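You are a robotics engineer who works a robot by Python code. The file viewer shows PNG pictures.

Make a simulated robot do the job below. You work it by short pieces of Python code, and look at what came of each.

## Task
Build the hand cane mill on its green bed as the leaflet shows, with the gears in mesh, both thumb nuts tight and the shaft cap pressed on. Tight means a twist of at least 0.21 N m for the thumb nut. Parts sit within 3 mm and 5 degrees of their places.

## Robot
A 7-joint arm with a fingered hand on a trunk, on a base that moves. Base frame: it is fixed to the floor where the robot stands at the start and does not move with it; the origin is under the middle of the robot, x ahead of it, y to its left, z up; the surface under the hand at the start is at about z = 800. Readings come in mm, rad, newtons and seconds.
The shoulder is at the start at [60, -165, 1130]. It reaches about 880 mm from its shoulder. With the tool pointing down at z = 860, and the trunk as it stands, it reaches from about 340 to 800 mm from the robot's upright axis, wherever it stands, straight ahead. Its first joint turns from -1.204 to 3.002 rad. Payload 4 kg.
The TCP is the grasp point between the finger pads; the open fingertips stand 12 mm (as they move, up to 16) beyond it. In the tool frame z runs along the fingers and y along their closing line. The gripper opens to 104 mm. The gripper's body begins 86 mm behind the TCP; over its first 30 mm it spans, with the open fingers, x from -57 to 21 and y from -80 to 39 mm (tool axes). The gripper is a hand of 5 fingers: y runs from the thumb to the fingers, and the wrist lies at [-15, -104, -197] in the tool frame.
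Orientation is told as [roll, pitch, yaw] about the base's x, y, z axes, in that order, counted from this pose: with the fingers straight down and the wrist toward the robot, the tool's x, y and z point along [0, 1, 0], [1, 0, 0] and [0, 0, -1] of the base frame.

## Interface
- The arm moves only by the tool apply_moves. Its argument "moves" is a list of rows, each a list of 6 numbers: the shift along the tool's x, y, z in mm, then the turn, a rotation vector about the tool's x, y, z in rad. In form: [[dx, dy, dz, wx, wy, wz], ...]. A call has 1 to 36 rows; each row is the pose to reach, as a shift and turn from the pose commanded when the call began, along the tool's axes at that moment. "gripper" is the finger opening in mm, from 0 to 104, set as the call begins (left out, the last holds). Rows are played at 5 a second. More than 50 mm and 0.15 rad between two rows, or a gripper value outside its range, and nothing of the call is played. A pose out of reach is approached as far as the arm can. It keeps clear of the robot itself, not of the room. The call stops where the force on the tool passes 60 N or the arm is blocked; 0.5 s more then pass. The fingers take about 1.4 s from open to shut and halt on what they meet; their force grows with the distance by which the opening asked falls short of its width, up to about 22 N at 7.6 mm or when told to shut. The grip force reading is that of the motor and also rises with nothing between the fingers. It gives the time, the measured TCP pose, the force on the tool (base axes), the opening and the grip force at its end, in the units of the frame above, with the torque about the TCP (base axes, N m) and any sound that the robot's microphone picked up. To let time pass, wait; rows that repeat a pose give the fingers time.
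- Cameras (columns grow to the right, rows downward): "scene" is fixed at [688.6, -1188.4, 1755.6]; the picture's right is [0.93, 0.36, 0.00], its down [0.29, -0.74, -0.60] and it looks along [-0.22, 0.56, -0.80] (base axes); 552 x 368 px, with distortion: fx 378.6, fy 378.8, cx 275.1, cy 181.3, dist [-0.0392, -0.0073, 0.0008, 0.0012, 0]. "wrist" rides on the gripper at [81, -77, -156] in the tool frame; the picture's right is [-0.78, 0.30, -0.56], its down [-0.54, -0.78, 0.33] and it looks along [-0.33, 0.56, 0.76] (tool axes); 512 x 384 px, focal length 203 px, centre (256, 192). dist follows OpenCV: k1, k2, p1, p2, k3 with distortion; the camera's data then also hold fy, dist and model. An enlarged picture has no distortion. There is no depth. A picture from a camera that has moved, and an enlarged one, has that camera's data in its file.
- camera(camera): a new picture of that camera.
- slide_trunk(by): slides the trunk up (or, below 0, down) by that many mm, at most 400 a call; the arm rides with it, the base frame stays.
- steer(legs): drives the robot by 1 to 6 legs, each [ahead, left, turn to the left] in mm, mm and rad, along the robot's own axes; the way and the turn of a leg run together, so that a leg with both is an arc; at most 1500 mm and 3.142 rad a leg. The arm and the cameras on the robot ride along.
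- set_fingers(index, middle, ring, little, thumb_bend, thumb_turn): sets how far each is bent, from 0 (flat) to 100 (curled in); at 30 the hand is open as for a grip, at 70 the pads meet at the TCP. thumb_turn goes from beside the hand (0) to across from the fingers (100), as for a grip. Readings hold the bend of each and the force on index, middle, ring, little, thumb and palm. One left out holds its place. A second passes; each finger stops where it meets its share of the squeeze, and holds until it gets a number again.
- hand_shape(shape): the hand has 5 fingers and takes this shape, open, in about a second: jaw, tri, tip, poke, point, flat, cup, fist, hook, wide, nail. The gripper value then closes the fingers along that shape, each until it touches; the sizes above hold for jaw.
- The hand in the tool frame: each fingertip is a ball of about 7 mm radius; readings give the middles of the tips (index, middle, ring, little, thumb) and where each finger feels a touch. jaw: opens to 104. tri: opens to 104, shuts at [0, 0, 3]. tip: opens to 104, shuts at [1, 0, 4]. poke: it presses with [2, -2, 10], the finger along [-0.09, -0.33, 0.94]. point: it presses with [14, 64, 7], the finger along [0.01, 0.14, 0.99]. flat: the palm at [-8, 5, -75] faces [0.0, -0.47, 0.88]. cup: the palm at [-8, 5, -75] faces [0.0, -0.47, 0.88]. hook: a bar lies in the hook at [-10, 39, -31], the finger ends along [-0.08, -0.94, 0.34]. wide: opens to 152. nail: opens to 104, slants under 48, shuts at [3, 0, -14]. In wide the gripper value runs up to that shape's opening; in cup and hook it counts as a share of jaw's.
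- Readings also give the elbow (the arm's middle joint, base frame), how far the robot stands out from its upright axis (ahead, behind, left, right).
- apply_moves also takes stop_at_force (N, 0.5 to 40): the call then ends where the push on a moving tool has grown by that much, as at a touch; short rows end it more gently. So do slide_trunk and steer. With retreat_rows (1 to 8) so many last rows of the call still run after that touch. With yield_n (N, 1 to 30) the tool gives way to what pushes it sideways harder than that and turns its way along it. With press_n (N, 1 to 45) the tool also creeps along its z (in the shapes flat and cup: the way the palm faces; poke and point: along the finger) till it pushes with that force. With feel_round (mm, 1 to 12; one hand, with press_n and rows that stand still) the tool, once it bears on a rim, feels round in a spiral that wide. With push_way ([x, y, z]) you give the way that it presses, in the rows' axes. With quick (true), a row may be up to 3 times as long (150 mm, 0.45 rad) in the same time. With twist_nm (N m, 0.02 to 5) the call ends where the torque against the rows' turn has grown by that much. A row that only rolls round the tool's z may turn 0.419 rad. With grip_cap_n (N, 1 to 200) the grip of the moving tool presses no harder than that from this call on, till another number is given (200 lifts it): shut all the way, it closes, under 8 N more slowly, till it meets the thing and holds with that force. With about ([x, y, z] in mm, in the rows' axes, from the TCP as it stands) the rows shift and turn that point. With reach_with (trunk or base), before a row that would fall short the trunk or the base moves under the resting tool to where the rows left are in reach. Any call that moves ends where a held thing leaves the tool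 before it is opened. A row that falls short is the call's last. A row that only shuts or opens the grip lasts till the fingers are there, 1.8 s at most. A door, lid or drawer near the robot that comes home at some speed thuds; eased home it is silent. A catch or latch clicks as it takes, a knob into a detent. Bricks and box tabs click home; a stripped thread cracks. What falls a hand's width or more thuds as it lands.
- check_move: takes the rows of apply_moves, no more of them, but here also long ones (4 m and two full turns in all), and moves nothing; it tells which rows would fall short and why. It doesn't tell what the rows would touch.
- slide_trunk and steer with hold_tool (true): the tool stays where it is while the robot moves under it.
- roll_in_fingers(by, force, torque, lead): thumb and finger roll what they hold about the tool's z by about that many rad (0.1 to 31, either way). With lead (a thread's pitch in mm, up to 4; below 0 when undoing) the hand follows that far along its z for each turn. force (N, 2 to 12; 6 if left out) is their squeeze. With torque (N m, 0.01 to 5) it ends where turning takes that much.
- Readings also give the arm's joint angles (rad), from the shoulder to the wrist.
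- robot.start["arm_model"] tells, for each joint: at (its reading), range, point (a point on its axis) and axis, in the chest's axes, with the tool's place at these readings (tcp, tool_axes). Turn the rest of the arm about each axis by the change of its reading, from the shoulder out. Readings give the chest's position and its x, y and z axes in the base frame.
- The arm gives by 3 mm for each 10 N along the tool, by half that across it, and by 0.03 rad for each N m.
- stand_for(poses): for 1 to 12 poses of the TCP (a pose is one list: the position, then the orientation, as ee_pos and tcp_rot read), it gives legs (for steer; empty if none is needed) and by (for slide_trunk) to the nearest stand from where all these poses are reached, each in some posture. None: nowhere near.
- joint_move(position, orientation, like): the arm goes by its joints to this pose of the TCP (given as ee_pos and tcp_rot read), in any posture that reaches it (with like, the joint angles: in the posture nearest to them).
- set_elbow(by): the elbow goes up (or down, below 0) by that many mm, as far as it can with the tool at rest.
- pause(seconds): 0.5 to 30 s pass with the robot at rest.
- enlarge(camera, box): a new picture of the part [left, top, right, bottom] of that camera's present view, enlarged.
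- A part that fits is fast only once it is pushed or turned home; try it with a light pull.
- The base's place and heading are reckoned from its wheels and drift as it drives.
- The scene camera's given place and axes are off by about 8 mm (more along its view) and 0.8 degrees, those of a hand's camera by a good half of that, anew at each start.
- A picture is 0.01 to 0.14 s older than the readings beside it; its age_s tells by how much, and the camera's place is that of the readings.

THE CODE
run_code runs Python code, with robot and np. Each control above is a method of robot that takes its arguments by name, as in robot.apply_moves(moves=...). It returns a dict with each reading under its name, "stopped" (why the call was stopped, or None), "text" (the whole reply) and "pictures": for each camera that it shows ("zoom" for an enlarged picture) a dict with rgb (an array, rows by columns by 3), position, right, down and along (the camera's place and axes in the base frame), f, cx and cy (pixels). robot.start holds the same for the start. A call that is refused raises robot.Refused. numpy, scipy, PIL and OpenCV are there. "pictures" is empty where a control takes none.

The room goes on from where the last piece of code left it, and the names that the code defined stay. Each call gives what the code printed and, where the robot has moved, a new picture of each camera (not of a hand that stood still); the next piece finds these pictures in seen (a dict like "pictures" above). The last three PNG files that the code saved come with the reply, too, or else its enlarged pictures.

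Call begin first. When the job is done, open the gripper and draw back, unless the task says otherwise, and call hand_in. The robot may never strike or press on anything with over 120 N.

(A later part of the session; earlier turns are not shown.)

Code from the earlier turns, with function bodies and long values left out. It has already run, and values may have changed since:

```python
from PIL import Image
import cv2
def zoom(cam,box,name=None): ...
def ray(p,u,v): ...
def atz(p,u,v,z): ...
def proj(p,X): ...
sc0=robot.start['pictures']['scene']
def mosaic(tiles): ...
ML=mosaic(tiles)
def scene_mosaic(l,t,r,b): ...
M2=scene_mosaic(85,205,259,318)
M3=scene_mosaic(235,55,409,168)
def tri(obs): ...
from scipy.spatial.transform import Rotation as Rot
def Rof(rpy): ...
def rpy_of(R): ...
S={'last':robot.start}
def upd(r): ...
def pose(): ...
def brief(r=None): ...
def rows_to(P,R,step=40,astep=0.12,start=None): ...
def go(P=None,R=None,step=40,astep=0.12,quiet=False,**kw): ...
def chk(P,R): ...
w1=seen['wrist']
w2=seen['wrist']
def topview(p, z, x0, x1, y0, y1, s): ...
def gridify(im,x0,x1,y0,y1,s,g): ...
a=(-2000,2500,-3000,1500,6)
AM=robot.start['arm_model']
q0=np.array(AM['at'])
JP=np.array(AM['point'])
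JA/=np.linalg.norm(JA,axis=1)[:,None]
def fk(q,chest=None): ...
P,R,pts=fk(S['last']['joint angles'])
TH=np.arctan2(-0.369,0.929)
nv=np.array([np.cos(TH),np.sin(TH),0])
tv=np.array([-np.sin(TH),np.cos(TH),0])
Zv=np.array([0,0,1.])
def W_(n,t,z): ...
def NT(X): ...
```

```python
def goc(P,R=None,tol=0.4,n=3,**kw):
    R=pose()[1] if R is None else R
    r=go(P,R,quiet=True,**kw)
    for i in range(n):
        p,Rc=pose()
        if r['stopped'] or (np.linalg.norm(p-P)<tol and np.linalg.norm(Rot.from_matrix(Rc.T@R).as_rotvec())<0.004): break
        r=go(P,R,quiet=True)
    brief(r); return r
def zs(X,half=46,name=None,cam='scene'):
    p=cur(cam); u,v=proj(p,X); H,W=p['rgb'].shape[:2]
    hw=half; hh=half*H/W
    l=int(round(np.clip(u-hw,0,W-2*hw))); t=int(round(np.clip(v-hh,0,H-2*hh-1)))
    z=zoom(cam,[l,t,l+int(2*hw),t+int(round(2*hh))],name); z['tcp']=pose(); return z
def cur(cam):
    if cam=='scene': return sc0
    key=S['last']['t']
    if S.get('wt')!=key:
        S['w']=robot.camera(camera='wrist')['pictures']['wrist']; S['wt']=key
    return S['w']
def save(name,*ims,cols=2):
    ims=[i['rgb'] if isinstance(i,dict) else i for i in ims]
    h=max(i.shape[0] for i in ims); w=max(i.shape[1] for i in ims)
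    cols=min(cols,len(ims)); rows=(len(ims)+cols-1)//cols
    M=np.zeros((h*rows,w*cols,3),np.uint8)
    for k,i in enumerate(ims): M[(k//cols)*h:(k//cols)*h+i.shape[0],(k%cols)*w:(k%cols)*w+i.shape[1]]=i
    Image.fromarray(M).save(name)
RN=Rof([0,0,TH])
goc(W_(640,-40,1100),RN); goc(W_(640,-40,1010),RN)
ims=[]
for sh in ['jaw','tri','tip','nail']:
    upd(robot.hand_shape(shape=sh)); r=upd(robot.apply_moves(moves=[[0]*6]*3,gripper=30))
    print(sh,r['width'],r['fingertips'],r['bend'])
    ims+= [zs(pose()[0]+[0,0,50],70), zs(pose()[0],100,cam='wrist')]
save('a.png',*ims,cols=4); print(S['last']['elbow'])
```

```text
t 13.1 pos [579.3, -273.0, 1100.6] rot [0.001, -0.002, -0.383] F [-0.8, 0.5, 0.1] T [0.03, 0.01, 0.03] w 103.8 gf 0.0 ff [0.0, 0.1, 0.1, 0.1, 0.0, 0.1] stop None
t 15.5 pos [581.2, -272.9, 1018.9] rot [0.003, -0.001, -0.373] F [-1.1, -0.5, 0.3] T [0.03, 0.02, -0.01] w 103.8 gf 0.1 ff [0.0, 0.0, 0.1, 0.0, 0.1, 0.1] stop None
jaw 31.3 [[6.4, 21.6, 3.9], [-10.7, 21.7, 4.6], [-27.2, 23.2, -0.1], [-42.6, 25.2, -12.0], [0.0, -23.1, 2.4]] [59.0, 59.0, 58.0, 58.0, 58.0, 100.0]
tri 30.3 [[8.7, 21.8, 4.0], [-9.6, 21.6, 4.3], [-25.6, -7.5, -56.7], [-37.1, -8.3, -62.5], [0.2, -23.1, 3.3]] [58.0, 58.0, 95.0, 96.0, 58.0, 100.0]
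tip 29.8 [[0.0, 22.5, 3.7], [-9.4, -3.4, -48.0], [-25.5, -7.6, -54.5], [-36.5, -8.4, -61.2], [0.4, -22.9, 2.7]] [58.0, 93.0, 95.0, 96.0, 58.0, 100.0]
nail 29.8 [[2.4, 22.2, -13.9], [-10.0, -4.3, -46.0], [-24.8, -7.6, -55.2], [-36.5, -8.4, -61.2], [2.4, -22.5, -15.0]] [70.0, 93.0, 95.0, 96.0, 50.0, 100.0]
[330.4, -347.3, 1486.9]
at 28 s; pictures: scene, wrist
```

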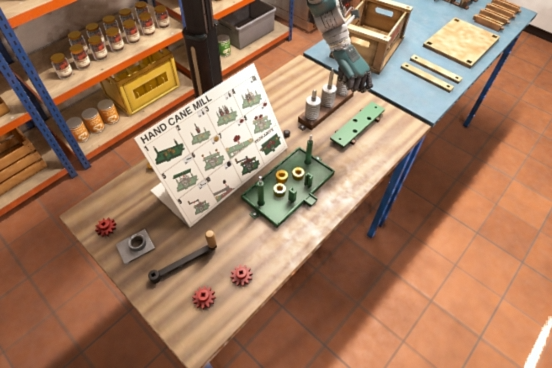

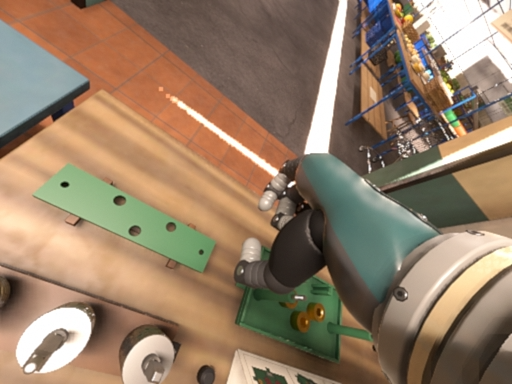

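View /workdir/runs/start0/a.png

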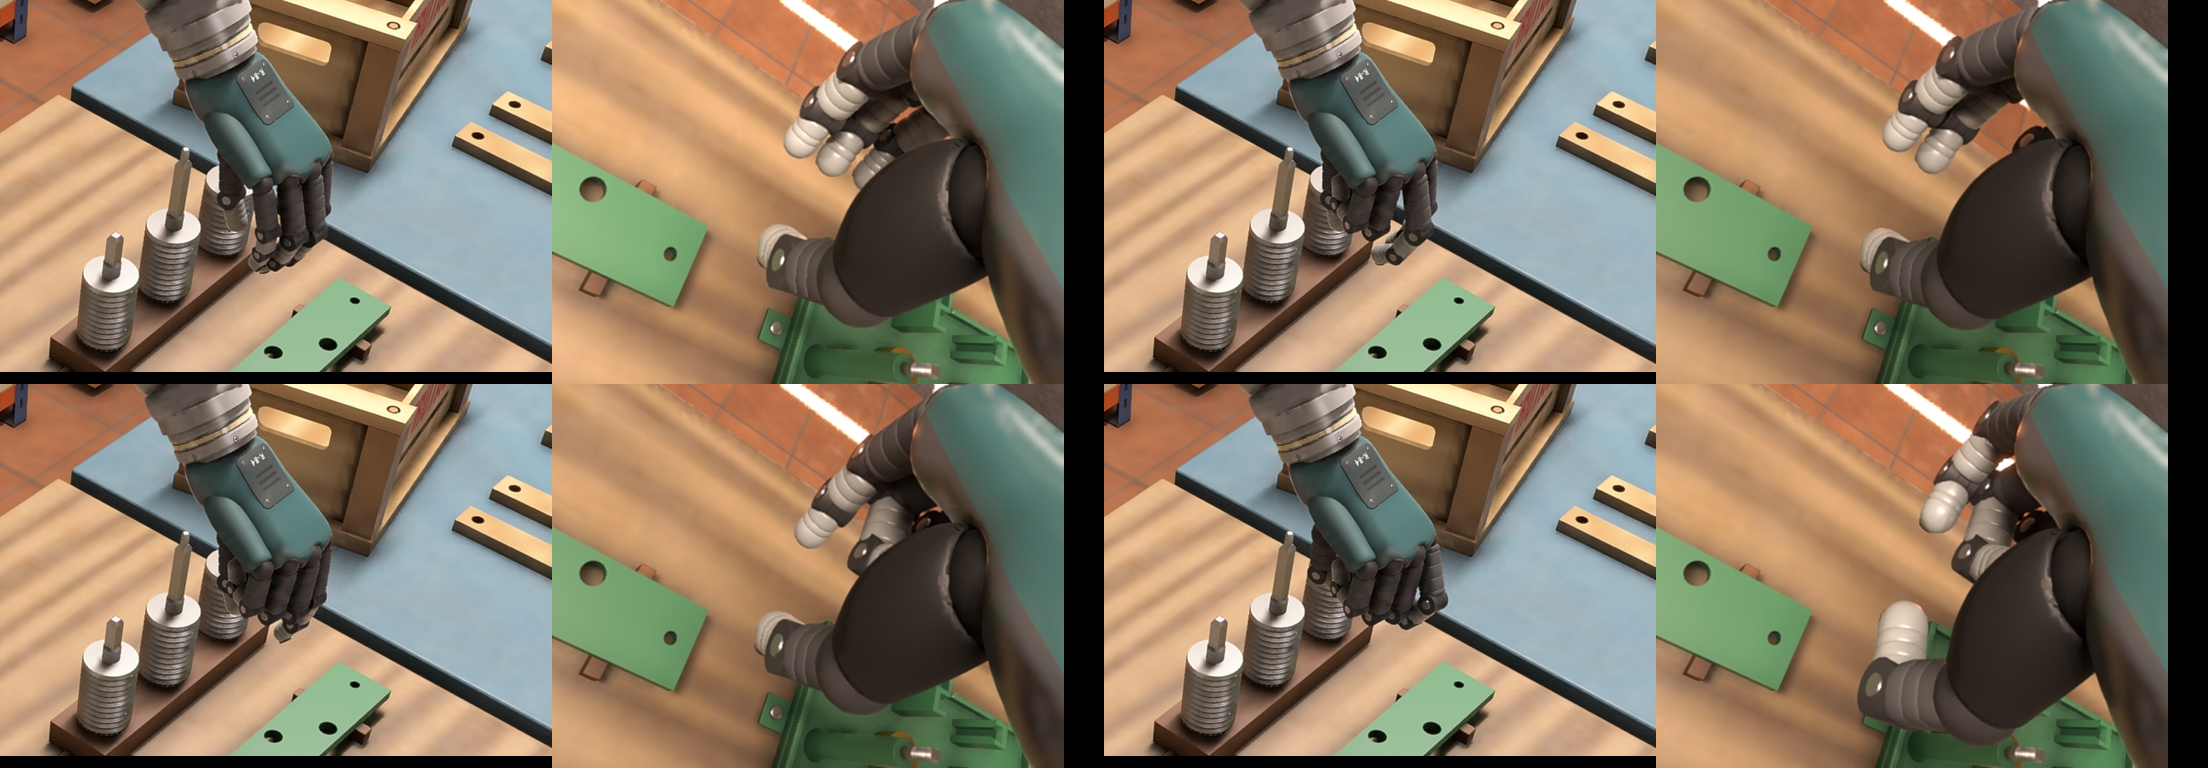

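```python
upd(robot.hand_shape(shape='tip'))
r=upd(robot.slide_trunk(by=-110,hold_tool=True)); brief(r); print(r['elbow'],r['chest position'],r['joint angles'])
for i in range(5):
    r=upd(robot.apply_moves(moves=[[0]*6]*2)); c=r['pictures']['wrist']; print(r['ee_pos'],r['tcp_rot'],c['position'],np.round(c['along']*1000,1),c['age_s'])
for i in range(4):
    r=upd(robot.apply_moves(moves=[[0,0,-5*(-1)**i,0,0,0]]*2)); c=r['pictures']['wrist']; print(r['ee_pos'],r['tcp_rot'],c['position'],np.round(c['along']*1000,1),c['age_s'])
print(r['text'])
```

```text
t 30.8 pos [578.2, -273.8, 1018.8] rot [0.003, 0.001, -0.373] F [0.1, 0.9, -1.2] T [0.02, -0.02, 0.01] w 101.9 gf 0.1 ff [0.0, 0.0, 0.0, 0.1, 0.0, 0.0] stop None
[285.7, -348.6, 1456.9] [2.9, -4.1, 1278.5] [-0.833, 2.56, 0.236, 1.868, 1.035, -0.576, 1.887]
Traceback (most recent call last):
  File "code12", line 5, in <module>
    r=upd(robot.apply_moves(moves=[[0]*6]*2)); c=r['pictures']['wrist']; print(r['ee_pos'],r['tcp_rot'],c['position'],np.round(c['along']*1000,1),c['age_s'])
                                                 ~~~~~~~~~~~~~^^^^^^^^^
KeyError: 'wrist'
at 31 s; pictures: scene, wrist
```

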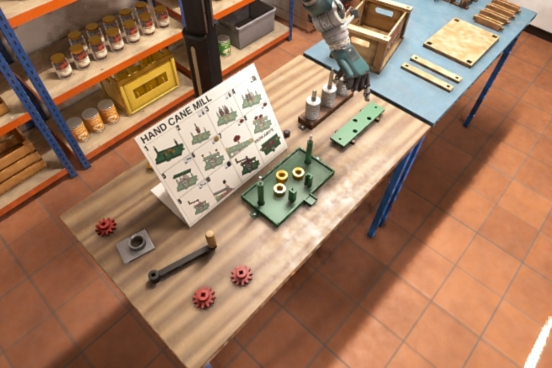

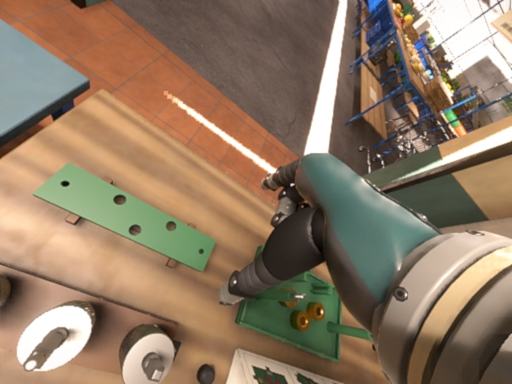

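```python
r=upd(robot.set_elbow(by=-70)); brief(r); print(r['elbow'],r['joint angles'])
ref=None
for i in range(8):
    mv=[[0]*6]*2 if i<3 else [[0,0,-5*(-1)**i,0,0,0]]*2
    r=upd(robot.apply_moves(moves=mv)); z=zoom('wrist',[90,180,176,244])
    g=cv2.cvtColor(z['rgb'],cv2.COLOR_RGB2GRAY).astype(np.float32)
    if ref is None: ref=g; X0=atz(z,256,192,825)
    sh,_=cv2.phaseCorrelate(ref,g)
    print(r['t'],r['ee_pos'],r['tcp_rot'],z['position'],np.round(z['along']*1000,1),np.round(sh,1),proj(z,X0)-[256,192])
print(r['text'])
```

```text
t 32.3 pos [578.5, -274.3, 1018.8] rot [0.001, 0.0, -0.375] F [-0.1, -0.6, -0.5] T [0.02, 0.03, -0.01] w 101.9 gf 0.0 ff [0.0, 0.1, 0.1, 0.0, 0.0, 0.1] stop None
[262.6, -420.2, 1389.6] [-0.998, 2.281, 0.595, 1.866, 1.009, -0.857, 1.628]
33.0 [578.6, -273.8, 1019.0] [0.004, 0.0, -0.373] [ 536.3 -168.4 1174.4] [ 395.4 -511.5 -762.9] [0. 0.] [-0.1 -0.1]
33.5 [578.6, -273.7, 1019.0] [0.004, 0.002, -0.373] [ 536.3 -168.4 1174.4] [ 395.3 -511.4 -763. ] [-0.6  0. ] [ 0.3 -0.1]
34.0 [578.6, -273.7, 1019.0] [0.004, 0.0, -0.373] [ 536.3 -168.3 1174.3] [ 395.4 -511.4 -763. ] [-0.4  0.1] [ 0.6 -0.1]
34.5 [578.8, -273.5, 1012.6] [0.004, 0.002, -0.375] [ 537.1 -168.6 1170.4] [ 396.5 -510.1 -763.3] [ 0.4 -5.3] [ 1.9 -1.1]
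35.5 [578.7, -272.7, 1018.9] [0.002, 0.001, -0.373] [ 537.5 -168.3 1175.8] [ 394.9 -512.4 -762.5] [ 3.4 -0.8] [-2.8  4.6]
36.2 [577.9, -273.3, 1013.1] [0.004, 0.003, -0.373] [ 537.  -169.3 1170.2] [ 395.5 -511.  -763.1] [ 5.2 -2.6] [-2.5 -3.2]
36.8 [578.2, -273.4, 1019.5] [0.004, 0.001, -0.373] [ 535.7 -167.8 1174.9] [ 397.3 -511.7 -761.7] [-1.2 -0.9] [1.5 0.9]
37.3 [579.8, -274.1, 1012.6] [0.004, 0.003, -0.373] [ 537.2 -170.2 1169.8] [ 394.1 -512.2 -763.1] [-0.8 -1.1] [-8.  -4.4]
t: 37.3
ee_pos: [579.8, -274.1, 1012.6]
tcp_rot: [0.004, 0.003, -0.373]
force: [-0.2, 0.6, 0.8]
ft_torque: [0.03, -0.04, -0.02]
width: 101.9
gripper_force: 0.1
shape: tip
bend: [31.0, 93.0, 95.0, 96.0, 30.0, 97.0]
finger forces: [0.0, 0.0, 0.0, 0.0, 0.1, 0.0]
fingertips: [[-0.3, 57.1, 2.2], [-10.0, -4.3, -46.0], [-24.8, -7.6, -55.2], [-36.5, -8.4, -61.2], [-0.1, -59.2, 2.3]]
joint angles: [-1.009, 2.281, 0.59, 1.862, 0.997, -0.846, 1.641]
elbow: [263.8, -416.4, 1386.9]
joints allow a turn about the tool's z of: [1.047, -0.524]
trunk travel left (down, up): [-773.0, 137.0]
robot x, y, heading: [0.1, -0.3, -0.003]
stands out: [643.0, 240.0, 240.0, 501.0]
chest position: [3.1, -3.7, 1279.4]
chest axes: [[1.0, 0.0, -0.0026], [0.0, 1.0, 0.0032], [0.0026, -0.0032, 1.0]]
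at 37 s; pictures: scene, wrist, 089_zoom.png, 091_zoom.png, 093_zoom.png
```

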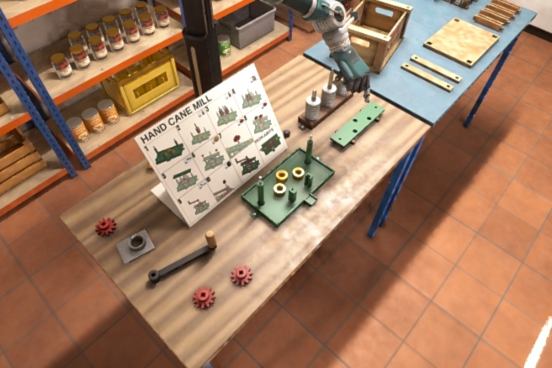

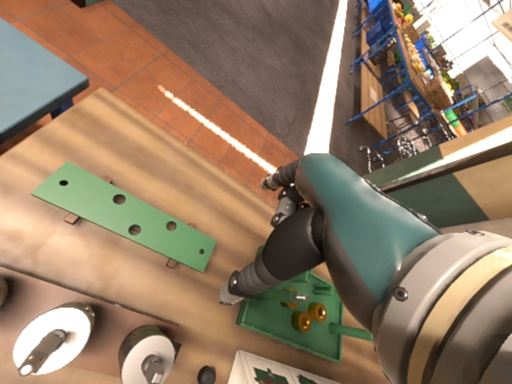

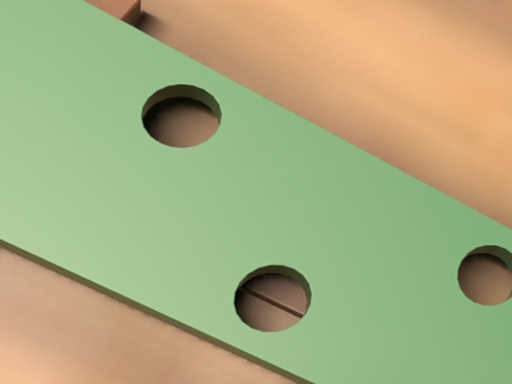

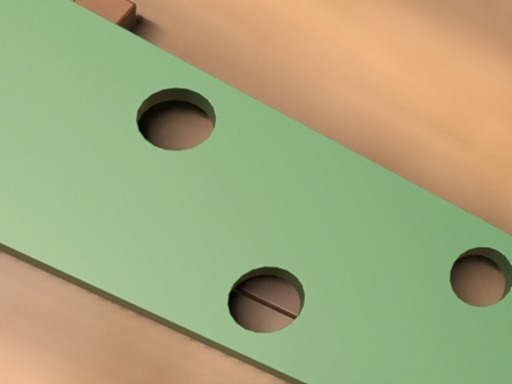

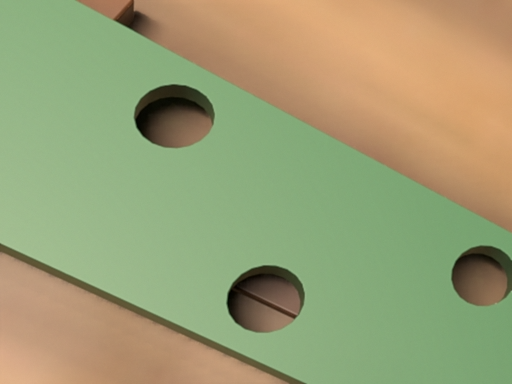

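```python
from scipy.ndimage import map_coordinates, gaussian_filter
from scipy.optimize import least_squares, minimize
def grads(p):
    if 'gx' not in p:
        im=np.sqrt(p['rgb'].astype(np.float32)/255)*255
        p['gx']=np.stack([gaussian_filter(im[...,c],1.0,order=(0,1)) for c in range(3)],-1)
        p['gy']=np.stack([gaussian_filter(im[...,c],1.0,order=(1,0)) for c in range(3)],-1)
    return p['gx'],p['gy']
def circ(C,r,n=64,a0=0,a1=2*np.pi):
    a=np.linspace(a0,a1,n,endpoint=False); e=np.stack([np.cos(a),np.sin(a),0*a],1); tg=np.stack([-np.sin(a),np.cos(a),0*a],1)
    return np.asarray(C)+r*e,tg
def escore(p,X,T,clip=12):
    gx,gy=grads(p); uv=proj(p,X); d=proj(p,X+0.1*T)-uv; d/=np.linalg.norm(d,axis=-1,keepdims=True)+1e-9
    sh=uv.shape[:-1]; m=uv.reshape(-1,1,2).astype(np.float32)
    out=[]
    for k in range(0,len(m),30000):
        mm=m[k:k+30000]; dd=d.reshape(-1,2)[k:k+30000]
        a=cv2.remap(gx,mm[...,0],mm[...,1],cv2.INTER_LINEAR)[:,0]; b=cv2.remap(gy,mm[...,0],mm[...,1],cv2.INTER_LINEAR)[:,0]
        gn=np.linalg.norm(a*dd[:,1:2]-b*dd[:,0:1],axis=1); gt=np.linalg.norm(a*dd[:,0:1]+b*dd[:,1:2],axis=1)
        g=np.maximum(gn-gt,0); out.append(np.sqrt(g/(g+clip)))
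    return np.concatenate(out).reshape(sh)
def fitshape(p,X,T,rng=8,st=0.4):
    g=np.arange(-rng,rng+1e-6,st); D=np.stack(np.meshgrid(g,g,[0.],indexing='ij'),-1).reshape(-1,3)
    s=escore(p,X[None]+D[:,None],np.broadcast_to(T,(len(D),)+T.shape)).mean(1); d=D[s.argmax()]
    g=np.arange(-st,st+1e-6,st/6); D=d+np.stack(np.meshgrid(g,g,[0.],indexing='ij'),-1).reshape(-1,3)
    s=escore(p,X[None]+D[:,None],np.broadcast_to(T,(len(D),)+T.shape)).mean(1)
    return D[s.argmax()],s.max()
def fitcirc(p,C,rs,rng=8,st=0.4):
    XT=[circ(C,r,48) for r in np.atleast_1d(rs)]
    d,s=fitshape(p,np.vstack([x for x,t in XT]),np.vstack([t for x,t in XT]),rng,st); return np.asarray(C)+d,s
def bestr(p,C,rs,rng=3):
    o=[(fitcirc(p,C,r,rng,0.4),r) for r in rs]; o.sort(key=lambda a:-a[0][1]); return o[0]
def draw(p,curves,col=(255,0,255),im=None,sc=1):
    if im is None: im=cv2.resize(p['rgb'],None,fx=sc,fy=sc,interpolation=cv2.INTER_CUBIC) if sc!=1 else p['rgb'].copy()
    for X in curves:
        for u,v in (proj(p,np.atleast_2d(X))+0.5)*sc-0.5:
            if 0<=u<im.shape[1] and 0<=v<im.shape[0]: cv2.circle(im,(int(u*16),int(v*16)),12,col,-1,cv2.LINE_AA,4)
    return im
w=cur('wrist')
holes=[(64,183),(119,199),(134,230),(171,226),(202,251)]
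hs=[(844,317),(803,384),(718,396),(718,459),(628,507)]
HP=[tri([(w,*a),(M3,*b)]) for a,b in zip(holes,hs)]
print(HP)
HP=[h[0] for h in HP]
for h in HP:
    z=zs(h,43,cam='wrist'); c=atz(w,*proj(w,h),h[2]); print(bestr(z,c,np.arange(4,10,0.25),4))
BP=[np.array(b) for b in ([447.4,-505.6,840],[461.8,-557.3,840],[491.2,-478.6,840])]
for (u,v) in [(937,718),(924,799),(1033,703)]:
    c=atz(ML,u,v,840); print(bestr(ML,c,np.arange(5,11,0.25),2),bestr(ML,c,np.arange(12,19,0.25),2))
```

```text
[(array([652.5, -95.7, 837.1]), array([0.3, 0.3])), (array([ 643.2, -158.1,  834.5]), array([1.3, 1.3])), (array([ 600.4, -185.6,  834.3]), array([2.5, 2.5])), (array([ 612.7, -234.4,  832.9]), array([2.5, 2.5])), (array([ 576.4, -288.9,  832.3]), array([4., 4.]))]
((array([652.9, -95.2, 837.1]), np.float64(0.9177571989204821)), np.float64(4.5))
((array([ 644.4, -158.1,  834.5]), np.float64(0.8616303274502402)), np.float64(8.0))
((array([ 603.1, -185.8,  834.3]), np.float64(0.8652946312765689)), np.float64(8.0))
((array([ 615.2, -234.2,  832.9]), np.float64(0.8469236718948338)), np.float64(8.0))
((array([ 579.4, -287.8,  832.3]), np.float64(0.869882104724154)), np.float64(4.5))
((array([ 446.5, -508.4,  840. ]), np.float64(0.9189582932661065)), np.float64(10.25)) ((array([ 446.6, -508.4,  840. ]), np.float64(0.874084516385588)), np.float64(18.25))
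((array([ 458.7, -559.3,  840. ]), np.float64(0.9236116386331908)), np.float64(10.25)) ((array([ 458.8, -559.3,  840. ]), np.float64(0.8992995748809465)), np.float64(18.25))
((array([ 490.2, -480. ,  840. ]), np.float64(0.9232461313421009)), np.float64(10.25)) ((array([ 490.3, -480. ,  840. ]), np.float64(0.8796858118421067)), np.float64(18.25))
at 37 s; pictures: 098_zoom.png, 099_zoom.png, 100_zoom.png
```

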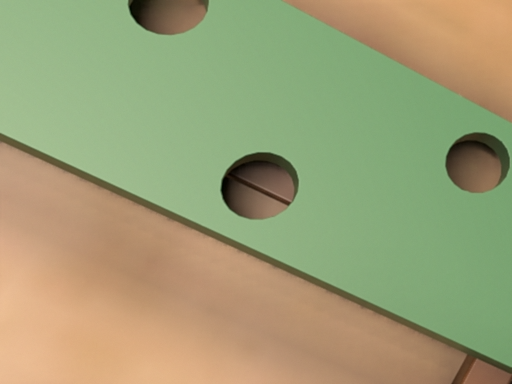

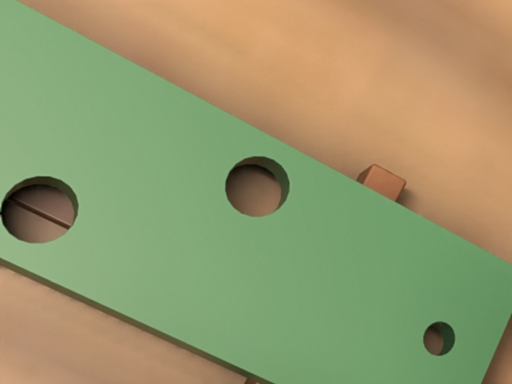

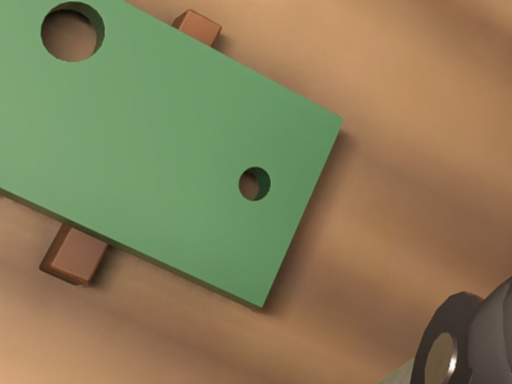

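```python
FEAT={f'h{i}':[HP[i].copy(),[4.5] if i in(0,4) else [8.0]] for i in range(5)}
for i,b in enumerate(([446.5,-508.4,840],[458.7,-559.3,840],[490.2,-480,840])): FEAT[f'b{i}']=[np.array(b,float),[10.2,18.2]]
OBS=[]
def observe(tag,names=None,rng=10):
    w=cur('wrist'); out=[]
    for k,(C,rs) in FEAT.items():
        if names and k not in names: continue
        u,v=proj(w,C)
        if not(15<u<497 and 15<v<369) or (C-w['position'])@w['along']<0: continue
        z=zs(C,43,cam='wrist'); c,s=fitcirc(z,C,rs,rng,0.5)
        if s>0.78:
            OBS.append(dict(tag=tag,k=k,uv=proj(z,c),cam={a:z[a] for a in('position','right','down','along','f','cx','cy')},s=s,tcp=pose(),rgb=z['rgb']))
        out.append(f'{k}:{s:.2f}')
    print(tag,' '.join(out))
def RT(yaw=0,pitch=0,roll=0): # in the table frame
    return Rot.from_euler('z',TH).as_matrix()@Rof([roll,pitch,yaw])
plist=[(640,-40,1010,0,0,0),(620,-100,1030,0,0.3,0),(600,-60,1040,0,0.3,0.35),(620,0,1030,-0.5,0.2,0),(620,-80,1030,-0.9,0.1,0.2),(580,-100,1060,-0.5,0,0.35),(600,-60,1030,0.5,0.1,0),(600,-20,1030,0.6,0.2,-0.3),(600,-160,1030,0.4,0.3,0.2),(650,-150,1020,0,0.2,0.4)]
for i,(n,t,zz,a,b,c) in enumerate(plist):
    r=go(W_(n,t,zz),RT(a,b,c)); upd(robot.pause(seconds=0.5)); print(NT(r['elbow'])); observe(i)
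save('a.png',cur('wrist'))
```

```text
t 37.9 pos [580.0, -272.6, 1010.9] rot [-0.005, -0.005, -0.384] F [-0.3, -0.8, -0.2] T [-0.01, -0.02, -0.02] w 101.9 gf 0.0 ff [0.0, 0.0, 0.0, 0.0, 0.0, 0.0] stop None
[ 398.  -286.4 1386. ]
0 h0:0.92 h1:0.86 h2:0.86 h3:0.84 h4:0.87 b0:0.27 b1:0.28 b2:0.25
t 39.5 pos [539.0, -323.7, 1030.8] rot [0.004, 0.303, -0.377] F [-0.4, 0.4, 0.4] T [0.01, -0.01, 0.01] w 101.8 gf 0.0 ff [0.0, 0.0, 0.0, 0.0, 0.1, 0.1] stop None
[ 374.9 -324.9 1393. ]
1 h0:0.93 h1:0.88 h2:0.87 h3:0.86 h4:0.90 b0:0.16 b1:0.17 b2:0.09
t 41.0 pos [537.0, -275.1, 1037.8] rot [0.354, 0.303, -0.378] F [0.3, -0.2, -0.3] T [0.02, 0.01, 0.0] w 101.8 gf 0.0 ff [0.1, 0.0, 0.0, 0.1, 0.0, 0.1] stop None
[ 354.  -360.2 1366.5]
2 h0:0.93 h1:0.89 h2:0.88 h3:0.86 h4:0.90 b0:0.14 b1:0.19 b2:0.15
t 43.0 pos [574.6, -228.9, 1030.2] rot [-0.003, 0.198, -0.877] F [0.1, -0.3, -0.4] T [-0.01, -0.01, 0.02] w 101.8 gf 0.1 ff [0.0, 0.0, 0.1, 0.0, 0.0, 0.0] stop None
[ 418.1 -222.  1415.4]
3 h0:0.91 h1:0.86 h2:0.89 h3:0.87 h4:0.88 b0:0.22 b1:0.13 b2:0.28
t 44.9 pos [547.3, -301.8, 1032.9] rot [0.198, 0.099, -1.275] F [-0.1, 0.7, -0.4] T [0.03, 0.02, 0.01] w 101.8 gf 0.0 ff [0.1, 0.1, 0.0, 0.0, 0.1, 0.1] stop None
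[ 393.3 -273.5 1416.7]
4 h0:0.93 h1:0.85 h2:0.82 h3:0.85 h4:0.90 b0:0.29 b1:0.17 b2:0.32
t 46.6 pos [502.1, -309.6, 1059.5] rot [0.354, 0.003, -0.878] F [0.0, -0.3, 0.2] T [0.02, 0.01, -0.01] w 101.8 gf 0.0 ff [0.0, 0.1, 0.1, 0.0, 0.0, 0.0] stop None
[ 324.4 -381.3 1384.6]
5 h0:0.92 h1:0.89 h2:0.88 h3:0.86 h4:0.89 b0:0.25 b1:0.22 b2:0.14
t 49.4 pos [536.5, -276.6, 1028.8] rot [0.0, 0.096, 0.116] F [-0.4, 0.4, 0.5] T [0.0, -0.03, 0.02] w 101.8 gf 0.1 ff [0.0, 0.0, 0.0, 0.0, 0.1, 0.0] stop None
[ 366.2 -291.7 1447.3]
6 h0:0.92 h1:0.89 h2:0.88 h3:0.87 h4:0.89 b0:0.61 b1:0.63 b2:0.62
t 51.0 pos [548.3, -242.1, 1029.6] rot [-0.303, 0.203, 0.228] F [-0.4, -0.3, -0.6] T [-0.02, 0.02, -0.02] w 101.8 gf 0.1 ff [0.1, 0.0, 0.0, 0.0, 0.0, 0.1] stop None
[ 395.7 -235.7 1442.3]
7 h0:0.91 h1:0.87 h2:0.88 h3:0.86 h4:0.89 b0:0.58 b1:0.62 b2:0.52
t 52.9 pos [498.2, -368.8, 1030.7] rot [0.202, 0.296, 0.021] F [1.1, 0.5, -0.2] T [0.0, 0.03, -0.01] w 101.8 gf 0.0 ff [0.1, 0.1, 0.1, 0.0, 0.0, 0.0] stop None
[ 325.4 -390.6 1355.8]
8 h0:0.91 h1:0.91 h2:0.91 h3:0.90 h4:0.92 b0:0.40 b1:0.67 b2:0.12
t 54.8 pos [547.2, -381.1, 1020.0] rot [0.399, 0.199, -0.382] F [-0.4, -0.1, -0.5] T [-0.01, 0.02, 0.01] w 101.8 gf 0.0 ff [0.0, 0.0, 0.0, 0.1, 0.0, 0.0] stop None
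[ 329.1 -385.  1350.7]
9 h0:0.90 h1:0.92 h2:0.91 h3:0.91 h4:0.93 b0:0.26 b1:0.18 b2:0.23
at 55 s; pictures: scene, wrist, a.png
```

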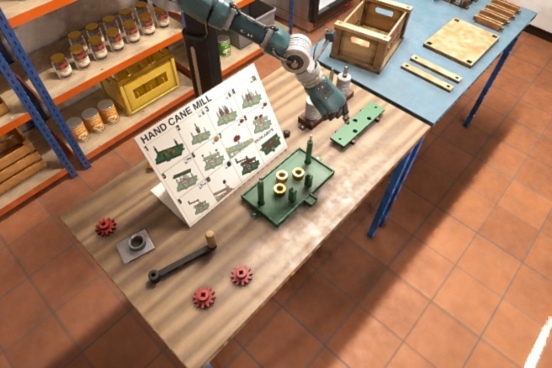

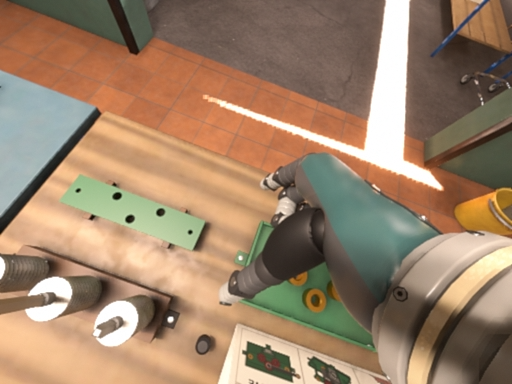

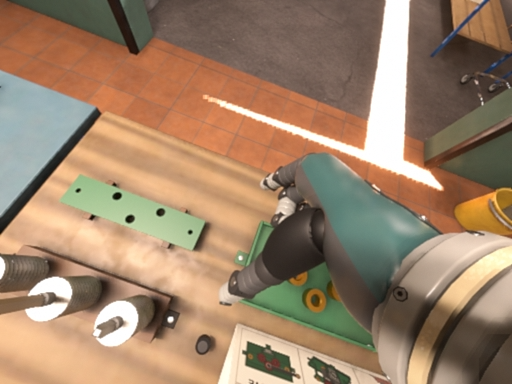

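```python
def corr(cam,d):
    Rc=np.stack([cam['right'],cam['down'],cam['along']],1); Rn=Rc@Rot.from_rotvec(np.asarray(d[3:])/1000).as_matrix()
    o=dict(cam); o['position']=cam['position']+Rc@d[:3]; o['right'],o['down'],o['along']=Rn.T; return o
def bundle(OBS):
    keys=sorted({o['k'] for o in OBS}); tags=sorted({o['tag'] for o in OBS},key=str)
    x0=np.r_[np.zeros(6),np.concatenate([FEAT[k][0] for k in keys]),np.zeros(6*len(tags))]
    def res(x):
        r=[x[:3]/4,x[3:6]/8]; P=x[6:6+3*len(keys)].reshape(-1,3); V=x[6+3*len(keys):].reshape(-1,6)
        r+= [(V[:,:3]/0.5).ravel(),(V[:,3:]/1.2).ravel()]
        for o in OBS:
            c=corr(o['cam'],x[:6]+V[tags.index(o['tag'])]); r.append((proj(c,P[keys.index(o['k'])])-o['uv'])/0.7)
        return np.concatenate(r)
    s=least_squares(res,x0,loss='soft_l1',f_scale=2); x=s.x; sd=np.sqrt(np.diag(np.linalg.inv(s.jac.T@s.jac)))
    print('mount',x[:6],'sd',sd[:6],'rms px',np.sqrt(np.mean(s.fun[-2*len(OBS):]**2))*0.7)
    P=x[6:6+3*len(keys)].reshape(-1,3)
    for i,k in enumerate(keys): print(k,P[i],NT(P[i]),sd[6+3*i:9+3*i])
    V=x[6+3*len(keys):].reshape(-1,6); print('view noise',V.std(0))
    return x[:6],dict(zip(keys,P)),V
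WM,PP,V=bundle(OBS); print(V)
print(np.linalg.norm(PP['h0']-PP['h4']),np.linalg.norm(PP['h1']-PP['h3']),np.linalg.norm(PP['h1']-PP['h2']))
```

```text
mount [ 3.4  2.2 -3.1  2.2  0.5  1.6] sd [1.3 0.9 1.7 2.  3.1 3.7] rms px 0.16229913528849313
h0 [656.6 -92.4 826.4] [644.4 156.6 826.4] [1.1 1.2 1.5]
h1 [ 646.9 -158.3  826.2] [659.6  91.7 826.2] [0.9 0.9 1.3]
h2 [ 604.  -187.   825.7] [630.4  49.2 825.7] [0.8 0.8 1.2]
h3 [ 616.4 -237.2  825.5] [660.4   7.1 825.5] [0.7 0.6 1.2]
h4 [ 579.2 -292.5  825.3] [646.3 -58.  825.3] [0.6 0.5 1.2]
view noise [0.4 0.3 0.2 0.6 0.7 0.7]
[[ 0.1  0.4  0.2 -0.7  0.5 -0.3]
 [ 0.6  0.  -0.2  0.1  0.8 -0.1]
 [-0.3  0.4  0.1 -0.9 -0.6 -0.3]
 [ 0.3  0.1 -0.2  0.   0.4 -0.5]
 [-0.5 -0.5  0.   0.7 -0.5  1.6]
 [ 0.   0.4 -0.  -0.8 -0.1 -0.8]
 [ 0.5 -0.3  0.4  0.6  1.3 -0.1]
 [-0.5 -0.2 -0.   0.4 -1.2  0.5]
 [-0.2 -0.3 -0.1  0.9 -0.5 -0.4]
 [ 0.1  0.1 -0.1 -0.2  0.   0.6]]
214.55212569458337 84.61105289172284 51.58571189557282
at 55 s; pictures: none, as the robot has not moved
```

```python
for k in PP: FEAT[k][0]=PP[k]
_zs=zs
def zs(X,half=46,name=None,cam='scene'):
    p=curc(cam); u,v=proj(p,X); H,W=p['rgb'].shape[:2]
    hw=half; hh=half*H/W
    l=int(round(np.clip(u-hw,0,W-2*hw))); t=int(round(np.clip(v-hh,0,H-2*hh-1)))
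    z=zoom(cam,[l,t,l+int(2*hw),t+int(round(2*hh))],name); raw={a:z[a] for a in('position','right','down','along','f','cx','cy')}
    z=corr(z,WM if cam=='wrist' else SM); z['raw']=raw; z['tcp']=pose(); return z
SM=np.zeros(6)
def curc(cam): return corr(cur(cam),WM if cam=='wrist' else SM)
def observe(tag,names=None,rng=6,thr=0.75):
    w=curc('wrist'); out=[]
    for k,(C,rs) in FEAT.items():
        if names and k not in names: continue
        u,v=proj(w,C)
        if not(15<u<497 and 15<v<369) or (C-w['position'])@w['along']<0: continue
        z=zs(C,43,cam='wrist'); c,s=fitcirc(z,C,rs,rng,0.5)
        if s>thr: OBS.append(dict(tag=tag,k=k,uv=proj(z,c),cam=z['raw'],s=s,tcp=pose(),rgb=z['rgb']))
        out.append(f'{k}:{s:.2f}{c-C}')
    print(tag,' '.join(out))
go(W_(630,-320,1020),RT(0,0,0)); print(NT(S['last']['elbow']))
z=zs(FEAT['b0'][0],90,cam='wrist'); z2=zs(FEAT['b0'][0],43,cam='wrist'); save('a.png',z,draw(z2,[circ(FEAT[k][0],r)[0] for k in('b0','b1','b2') for r in (10.2,18.2)]))
```

```text
t 56.8 pos [470.7, -527.9, 1023.2] rot [0.0, 0.004, -0.376] F [0.0, 0.8, -0.1] T [0.0, 0.01, -0.03] w 101.8 gf 0.0 ff [0.0, 0.0, 0.0, 0.1, 0.0, 0.1] stop None
[ 227.5 -443.1 1196.7]
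at 57 s; pictures: scene, wrist, a.png
```

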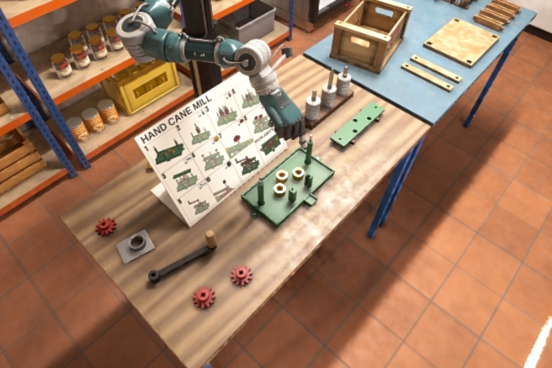

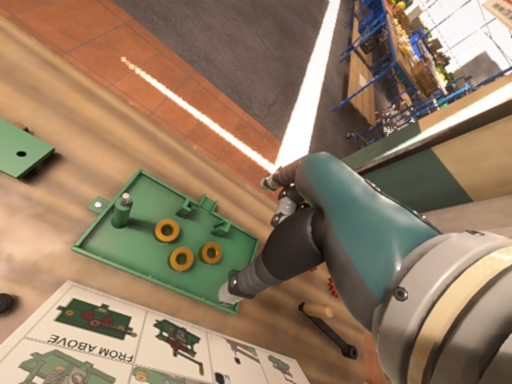

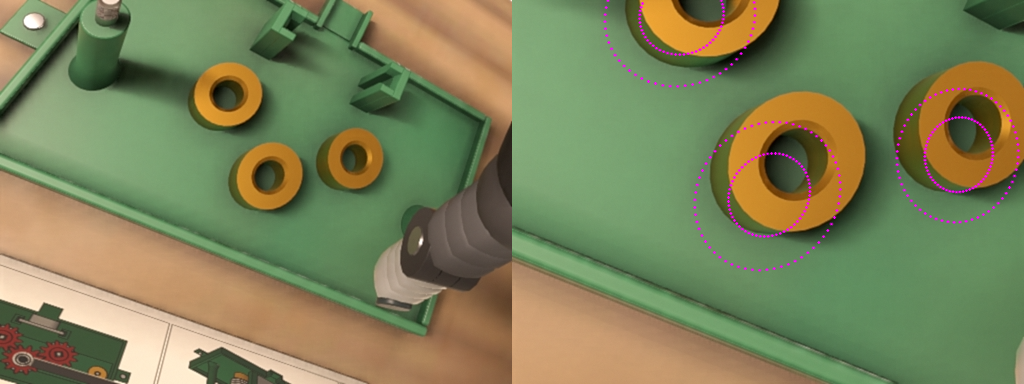

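```python
LEAF=dict(tl=W_(383,-615,1078),tr=W_(383,-187,1078))
def segd(a,b,c,d):
    s=np.linspace(0,1,40)[:,None]; A=a+(b-a)*s; B=c+(d-c)*s
    return np.linalg.norm(A[:,None]-B[None],axis=2).min()
def clear():
    r=S['last']; p,R=pose(); e=np.array(r['elbow']); wr=p+R@[-15,-104,-197]
    _,_,pts=fk(r['joint angles']); sh=pts[1]; f0=pts[4]
    cam=p+R@[81,-77,-156]
    return dict(fore=round(min(segd(e,wr,LEAF['tl'],LEAF['tr']),segd(f0,wr,LEAF['tl'],LEAF['tr']))),upper=round(segd(sh,e,LEAF['tl'],LEAF['tr'])),cam=round(segd(cam,wr,LEAF['tl'],LEAF['tr'])),elbow=NT(e).round(),chest=r['chest position'][2])
print(clear())
r=upd(robot.set_elbow(by=120)); print(clear(),r['joint angles'])
z=zs(FEAT['b0'][0],90,cam='wrist')
zz=z
for k,(u,v),(us,vs) in (('b0',(268,174),(937,718)),('b1',(355,158),(924,799)),('b2',(229,93),(1033,703))):
    c,s=fitcirc(z,atz(z,u,v,832),[10.2,18.2],8); FEAT[k][0]=c; print(c,s,tri([(z,*proj(z,c)),(ML,us,vs)]))
observe(10)
for i,(n,t,zz,a,b,c) in enumerate([(640,-360,1010,0,0.15,0.3),(600,-300,1020,0.6,0,0),(640,-250,1010,0.9,0.1,-0.1),(660,-330,1000,-0.4,0.1,0.0),(640,-300,990,0,0,0)]):
    r=go(W_(n,t,zz),RT(a,b,c)); upd(robot.pause(seconds=0.5)); print(clear()); observe(11+i)
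```

```text
{'fore': 130, 'upper': 196, 'cam': 200, 'elbow': array([ 228., -443., 1197.]), 'chest': 1280.4}
{'fore': 158, 'upper': 233, 'cam': 200, 'elbow': array([ 230., -448., 1253.]), 'chest': 1284.2} [-0.867, 1.443, 0.768, 1.74, 1.129, -0.922, 0.583]
[ 456.3 -515.9  832. ] 0.7584319366324624 (array([ 451.9, -512.5,  849. ]), array([3.1, 3.1]))
[ 468.8 -566.7  832. ] 0.733328286171675 (array([ 463.8, -562. ,  846.6]), array([3.4, 3.4]))
[ 499.8 -486.8  832. ] 0.8298626398471424 (array([ 494.1, -484.8,  848.8]), array([2.3, 2.3]))
10 h4:0.89[ 0.4 -0.8  0. ] b0:0.73[-0.2 -0.2  0. ] b1:0.69[-0.2 -0.1  0. ] b2:0.80[-0.1 -0.1  0. ]
t 59.3 pos [460.2, -572.9, 1010.1] rot [0.298, 0.148, -0.378] F [0.2, -0.6, 0.1] T [0.03, 0.02, 0.0] w 101.8 gf 0.0 ff [0.0, 0.0, 0.0, 0.0, 0.0, 0.0] stop None
{'fore': 156, 'upper': 229, 'cam': 222, 'elbow': array([ 242., -448., 1258.]), 'chest': 1280.4}
11 h3:0.88[-0.5 -1.2  0. ] h4:0.93[-0.6 -1.3  0. ] b0:0.88[-0.5  0.5  0. ] b1:0.84[-0.5  0.7  0. ] b2:0.89[-0.7  0.5  0. ]
t 61.5 pos [446.9, -499.0, 1017.2] rot [-0.002, 0.001, 0.22] F [-0.6, 0.4, -1.3] T [-0.02, -0.01, -0.01] w 101.8 gf 0.1 ff [0.0, 0.0, 0.0, 0.1, 0.0, 0.1] stop None
{'fore': 141, 'upper': 227, 'cam': 144, 'elbow': array([ 210., -454., 1225.]), 'chest': 1280.4}
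12 h0:0.92[-0.8 -1.8  0. ] h1:0.90[-0.6 -1.7  0. ] h2:0.91[-0.3 -1.4  0. ] h3:0.90[-0.2 -1.4  0. ] h4:0.92[-0.1 -1.4  0. ] b0:0.75[1. 0. 0.] b1:0.69[1.  0.2 0. ] b2:0.79[0.8 0.  0. ]
t 63.1 pos [503.5, -468.9, 1012.2] rot [-0.102, 0.097, 0.524] F [0.4, -0.1, 0.2] T [0.03, -0.01, 0.01] w 101.8 gf 0.0 ff [0.0, 0.1, 0.0, 0.1, 0.0, 0.1] stop None
{'fore': 195, 'upper': 249, 'cam': 169, 'elbow': array([ 295., -420., 1311.]), 'chest': 1284.4}
13 h0:0.93[-0.2 -1.3  0. ] h1:0.91[-0.1 -1.1  0. ] h2:0.91[ 0.2 -0.8  0. ] h3:0.91[ 0.2 -0.7  0. ] h4:0.93[ 0.2 -0.6  0. ] b0:0.72[0.8 1.2 0. ] b1:0.71[0.8 1.6 0. ] b2:0.78[0.6 1.2 0. ]
t 66.2 pos [489.3, -548.5, 998.7] rot [0.003, 0.095, -0.776] F [-0.8, -0.1, -0.7] T [0.01, 0.04, -0.02] w 101.8 gf 0.0 ff [0.0, 0.1, 0.1, 0.0, 0.0, 0.0] stop None
{'fore': 189, 'upper': 255, 'cam': 229, 'elbow': array([ 293., -421., 1317.]), 'chest': 1284.4}
14 b0:0.77[-0.1  0.3  0. ] b1:0.68[0.  0.5 0. ] b2:0.84[-0.2  0.3  0. ]
t 67.8 pos [483.7, -515.6, 989.9] rot [-0.001, 0.001, -0.384] F [-0.1, -0.6, 1.0] T [-0.02, 0.0, 0.01] w 101.8 gf 0.0 ff [0.0, 0.0, 0.0, 0.1, 0.0, 0.0] stop None
{'fore': 146, 'upper': 230, 'cam': 189, 'elbow': array([ 250., -444., 1266.]), 'chest': 1284.4}
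15 h4:0.87[-1.3 -0.7  0. ] b0:0.69[-1.4  0.   0. ] b1:0.67[-1.3  0.2  0. ] b2:0.75[-1.4  0.   0. ]
at 68 s; pictures: scene, wrist, 264_zoom.png, 265_zoom.png, 266_zoom.png
```

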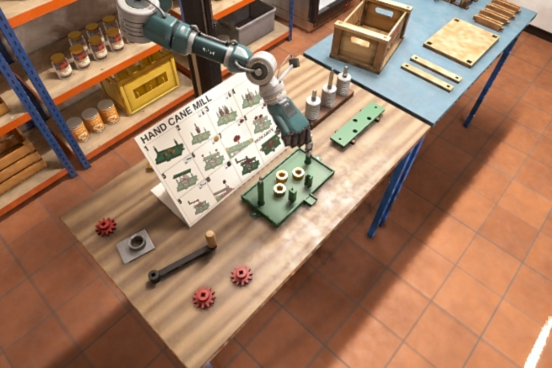

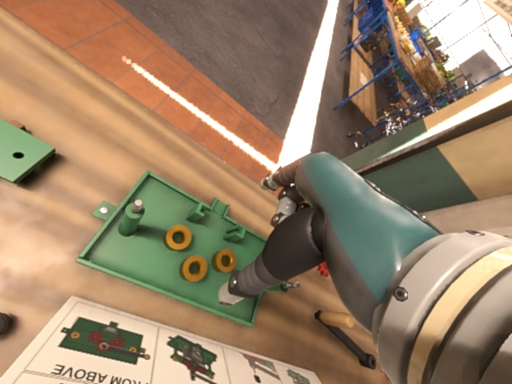

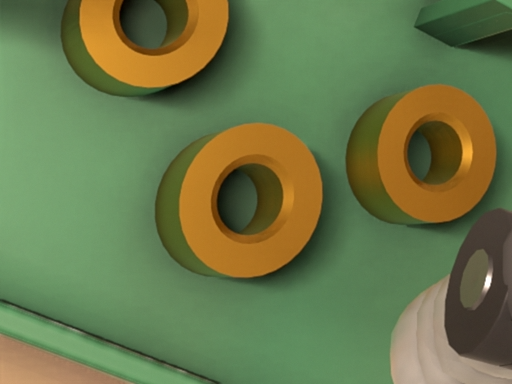

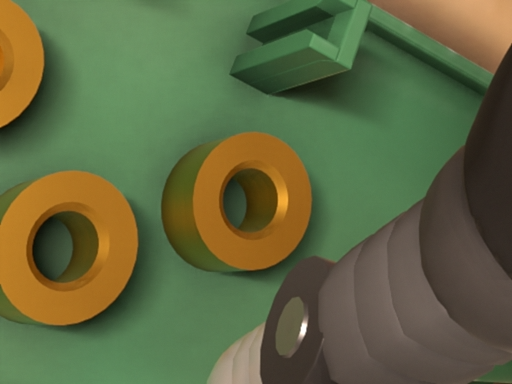

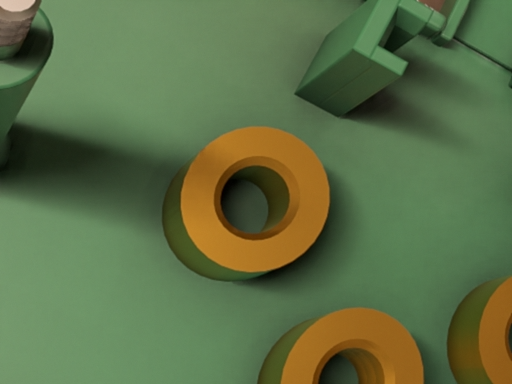

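```python
SOBS=[]
for k,(u,v),p,h in [('h0',hs[0],M3,834),('h1',hs[1],M3,834),('h2',hs[2],M3,834),('h3',hs[3],M3,834),('h4',hs[4],M3,834),('b0',(937,718),ML,840),('b1',(924,799),ML,840),('b2',(1033,703),ML,840)]:
    c0=atz(p,u,v,h); z=zs(c0); c,s=fitcirc(z,c0,FEAT[k][1],3); SOBS.append(dict(k=k,uv=proj(z,c),cam=z['raw'])); print(k,c,s)
def bundle(OBS,SOBS):
    keys=sorted({o['k'] for o in OBS}); tags=sorted({o['tag'] for o in OBS},key=str); nk=3*len(keys)
    x0=np.r_[WM,SM,np.concatenate([FEAT[k][0] for k in keys]),np.zeros(6*len(tags))]
    def res(x):
        r=[x[:3]/4,x[3:6]/8,x[6:9]/[8,8,14],x[9:12]/14]; P=x[12:12+nk].reshape(-1,3); V=x[12+nk:].reshape(-1,6)
        r+= [(V[:,:3]/0.5).ravel(),(V[:,3:]/1.2).ravel()]
        for o in SOBS: r.append((proj(corr(o['cam'],x[6:12]),P[keys.index(o['k'])] if 'k' in o else o['X'])-o['uv'])/o.get('sd',0.5))
        for o in OBS:
            c=corr(o['cam'],x[:6]+V[tags.index(o['tag'])]); r.append((proj(c,P[keys.index(o['k'])])-o['uv'])/0.5)
        return np.concatenate(r)
    s=least_squares(res,x0,loss='soft_l1',f_scale=2); x=s.x; sd=np.sqrt(np.diag(np.linalg.inv(s.jac.T@s.jac)))
    print('mount',x[:6],'sd',sd[:6],'rms px',np.sqrt(np.mean(s.fun[-2*len(OBS):]**2))*0.5)
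    print('scene',x[6:12],'sd',sd[6:12],s.fun[-2*len(OBS)-2*len(SOBS):-2*len(OBS)])
    P=x[12:12+nk].reshape(-1,3)
    for i,k in enumerate(keys): print(k,P[i],NT(P[i]),sd[12+3*i:15+3*i])
    V=x[12+nk:].reshape(-1,6); print('view noise',V.std(0))
    return x[:6],x[6:12],dict(zip(keys,P)),V
WM,SM,PP,V=bundle(OBS,SOBS)
for k in PP: FEAT[k][0]=PP[k]
d=lambda a,b:round(np.linalg.norm(PP[a]-PP[b]),2)
print(d('h0','h4'),d('h1','h3'),d('h1','h2'),d('b1','b2'),d('b0','b1'),d('b0','b2'))
```

```text
h0 [652.  -91.9 834. ] 0.9399158314970132
h1 [ 641.6 -157.8  834. ] 0.9372145052962927
h2 [ 598.2 -186.3  834. ] 0.9036577237053122
h3 [ 610.5 -236.6  834. ] 0.9364070333267698
h4 [ 572.7 -291.4  834. ] 0.9423703067409326
b0 [ 446.5 -508.4  840. ] 0.8938171400998992
b1 [ 458.8 -559.2  840. ] 0.9134057087111266
b2 [ 490.3 -480.1  840. ] 0.8996631249623274
mount [ 1.8  1.9 -4.7  2.2  4.4  0.7] sd [0.8 0.6 1.  1.3 1.8 1.6] rms px 0.12977965750767426
scene [  2.8   5.2   2.4  -4.8   3.3 -11.8] sd [5.6 5.8 5.2 5.1 5.  3.5] [-0.3  0.1 -0.2  0.2  0.7 -0.4 -0.2 -0.  -0.   0.1  0.3 -0.1 -0.2  0.  -0.1  0.2]
b0 [ 455.8 -514.5  834.4] [ 613.5 -309.9  834.4] [0.5 0.5 1.1]
b1 [ 468.3 -565.   834.4] [ 643.8 -352.2  834.4] [0.5 0.5 1.2]
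b2 [ 499.1 -485.6  834.2] [ 643.  -267.   834.2] [0.5 0.4 1.1]
h0 [657.3 -91.2 824.7] [644.5 157.9 824.7] [0.6 0.6 1.2]
h1 [ 647.5 -157.5  824.8] [659.9  92.6 824.8] [0.6 0.5 1.1]
h2 [ 604.4 -186.4  824.6] [630.5  49.9 824.6] [0.5 0.5 1. ]
h3 [ 616.8 -236.8  824.6] [660.6   7.6 824.6] [0.5 0.5 1. ]
h4 [ 579.4 -292.3  824.5] [646.4 -57.8 824.5] [0.4 0.4 1. ]
view noise [0.4 0.3 0.3 0.5 0.6 0.8]
215.66 85.04 51.88 85.14 52.0 51.99
at 68 s; pictures: 273_zoom.png, 274_zoom.png, 275_zoom.png
```

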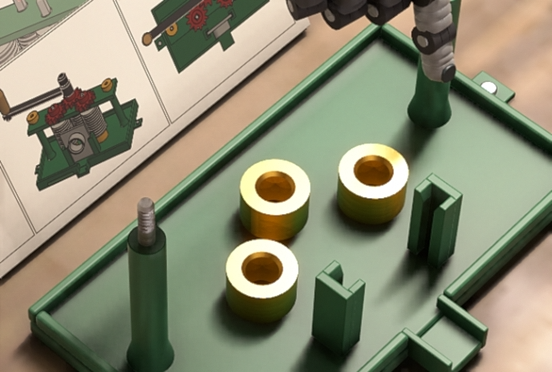

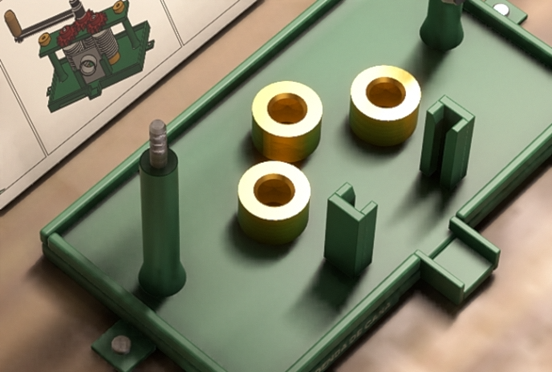

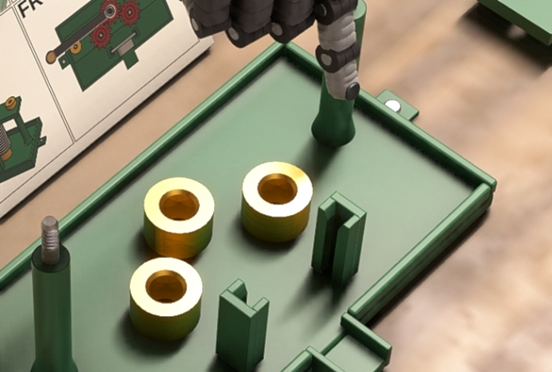

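```python
MLc=corr(ML,SM);M2c=corr(M2,SM);M3c=corr(M3,SM)
wa=zs(W_(630,-200,930),43,cam='wrist')
go(W_(620,-200,1050),RT(0,0,0),quiet=True)
go(W_(520,0,1060),RT(0,0,0)); print(clear())
RL=[np.array([450,-200,895.]),np.array([485,-120,895.]),np.array([518,-37,895.])]
za=[zs(x,43,cam='wrist') for x in RL]; zb=[zs(x+[0,0,10]) for x in RL]
save('a.png',*za,*zb,cols=3); save('b.png',wa)
```

```text
t 71.9 pos [483.9, -183.4, 1058.8] rot [0.001, 0.003, -0.378] F [0.6, -0.2, -0.8] T [0.02, -0.02, 0.02] w 101.8 gf 0.1 ff [0.1, 0.0, 0.0, 0.0, 0.0, 0.0] stop None
{'fore': 245, 'upper': 298, 'cam': 255, 'elbow': array([ 392., -285., 1412.]), 'chest': 1282.3}
at 72 s; pictures: scene, wrist, a.png, b.png
```

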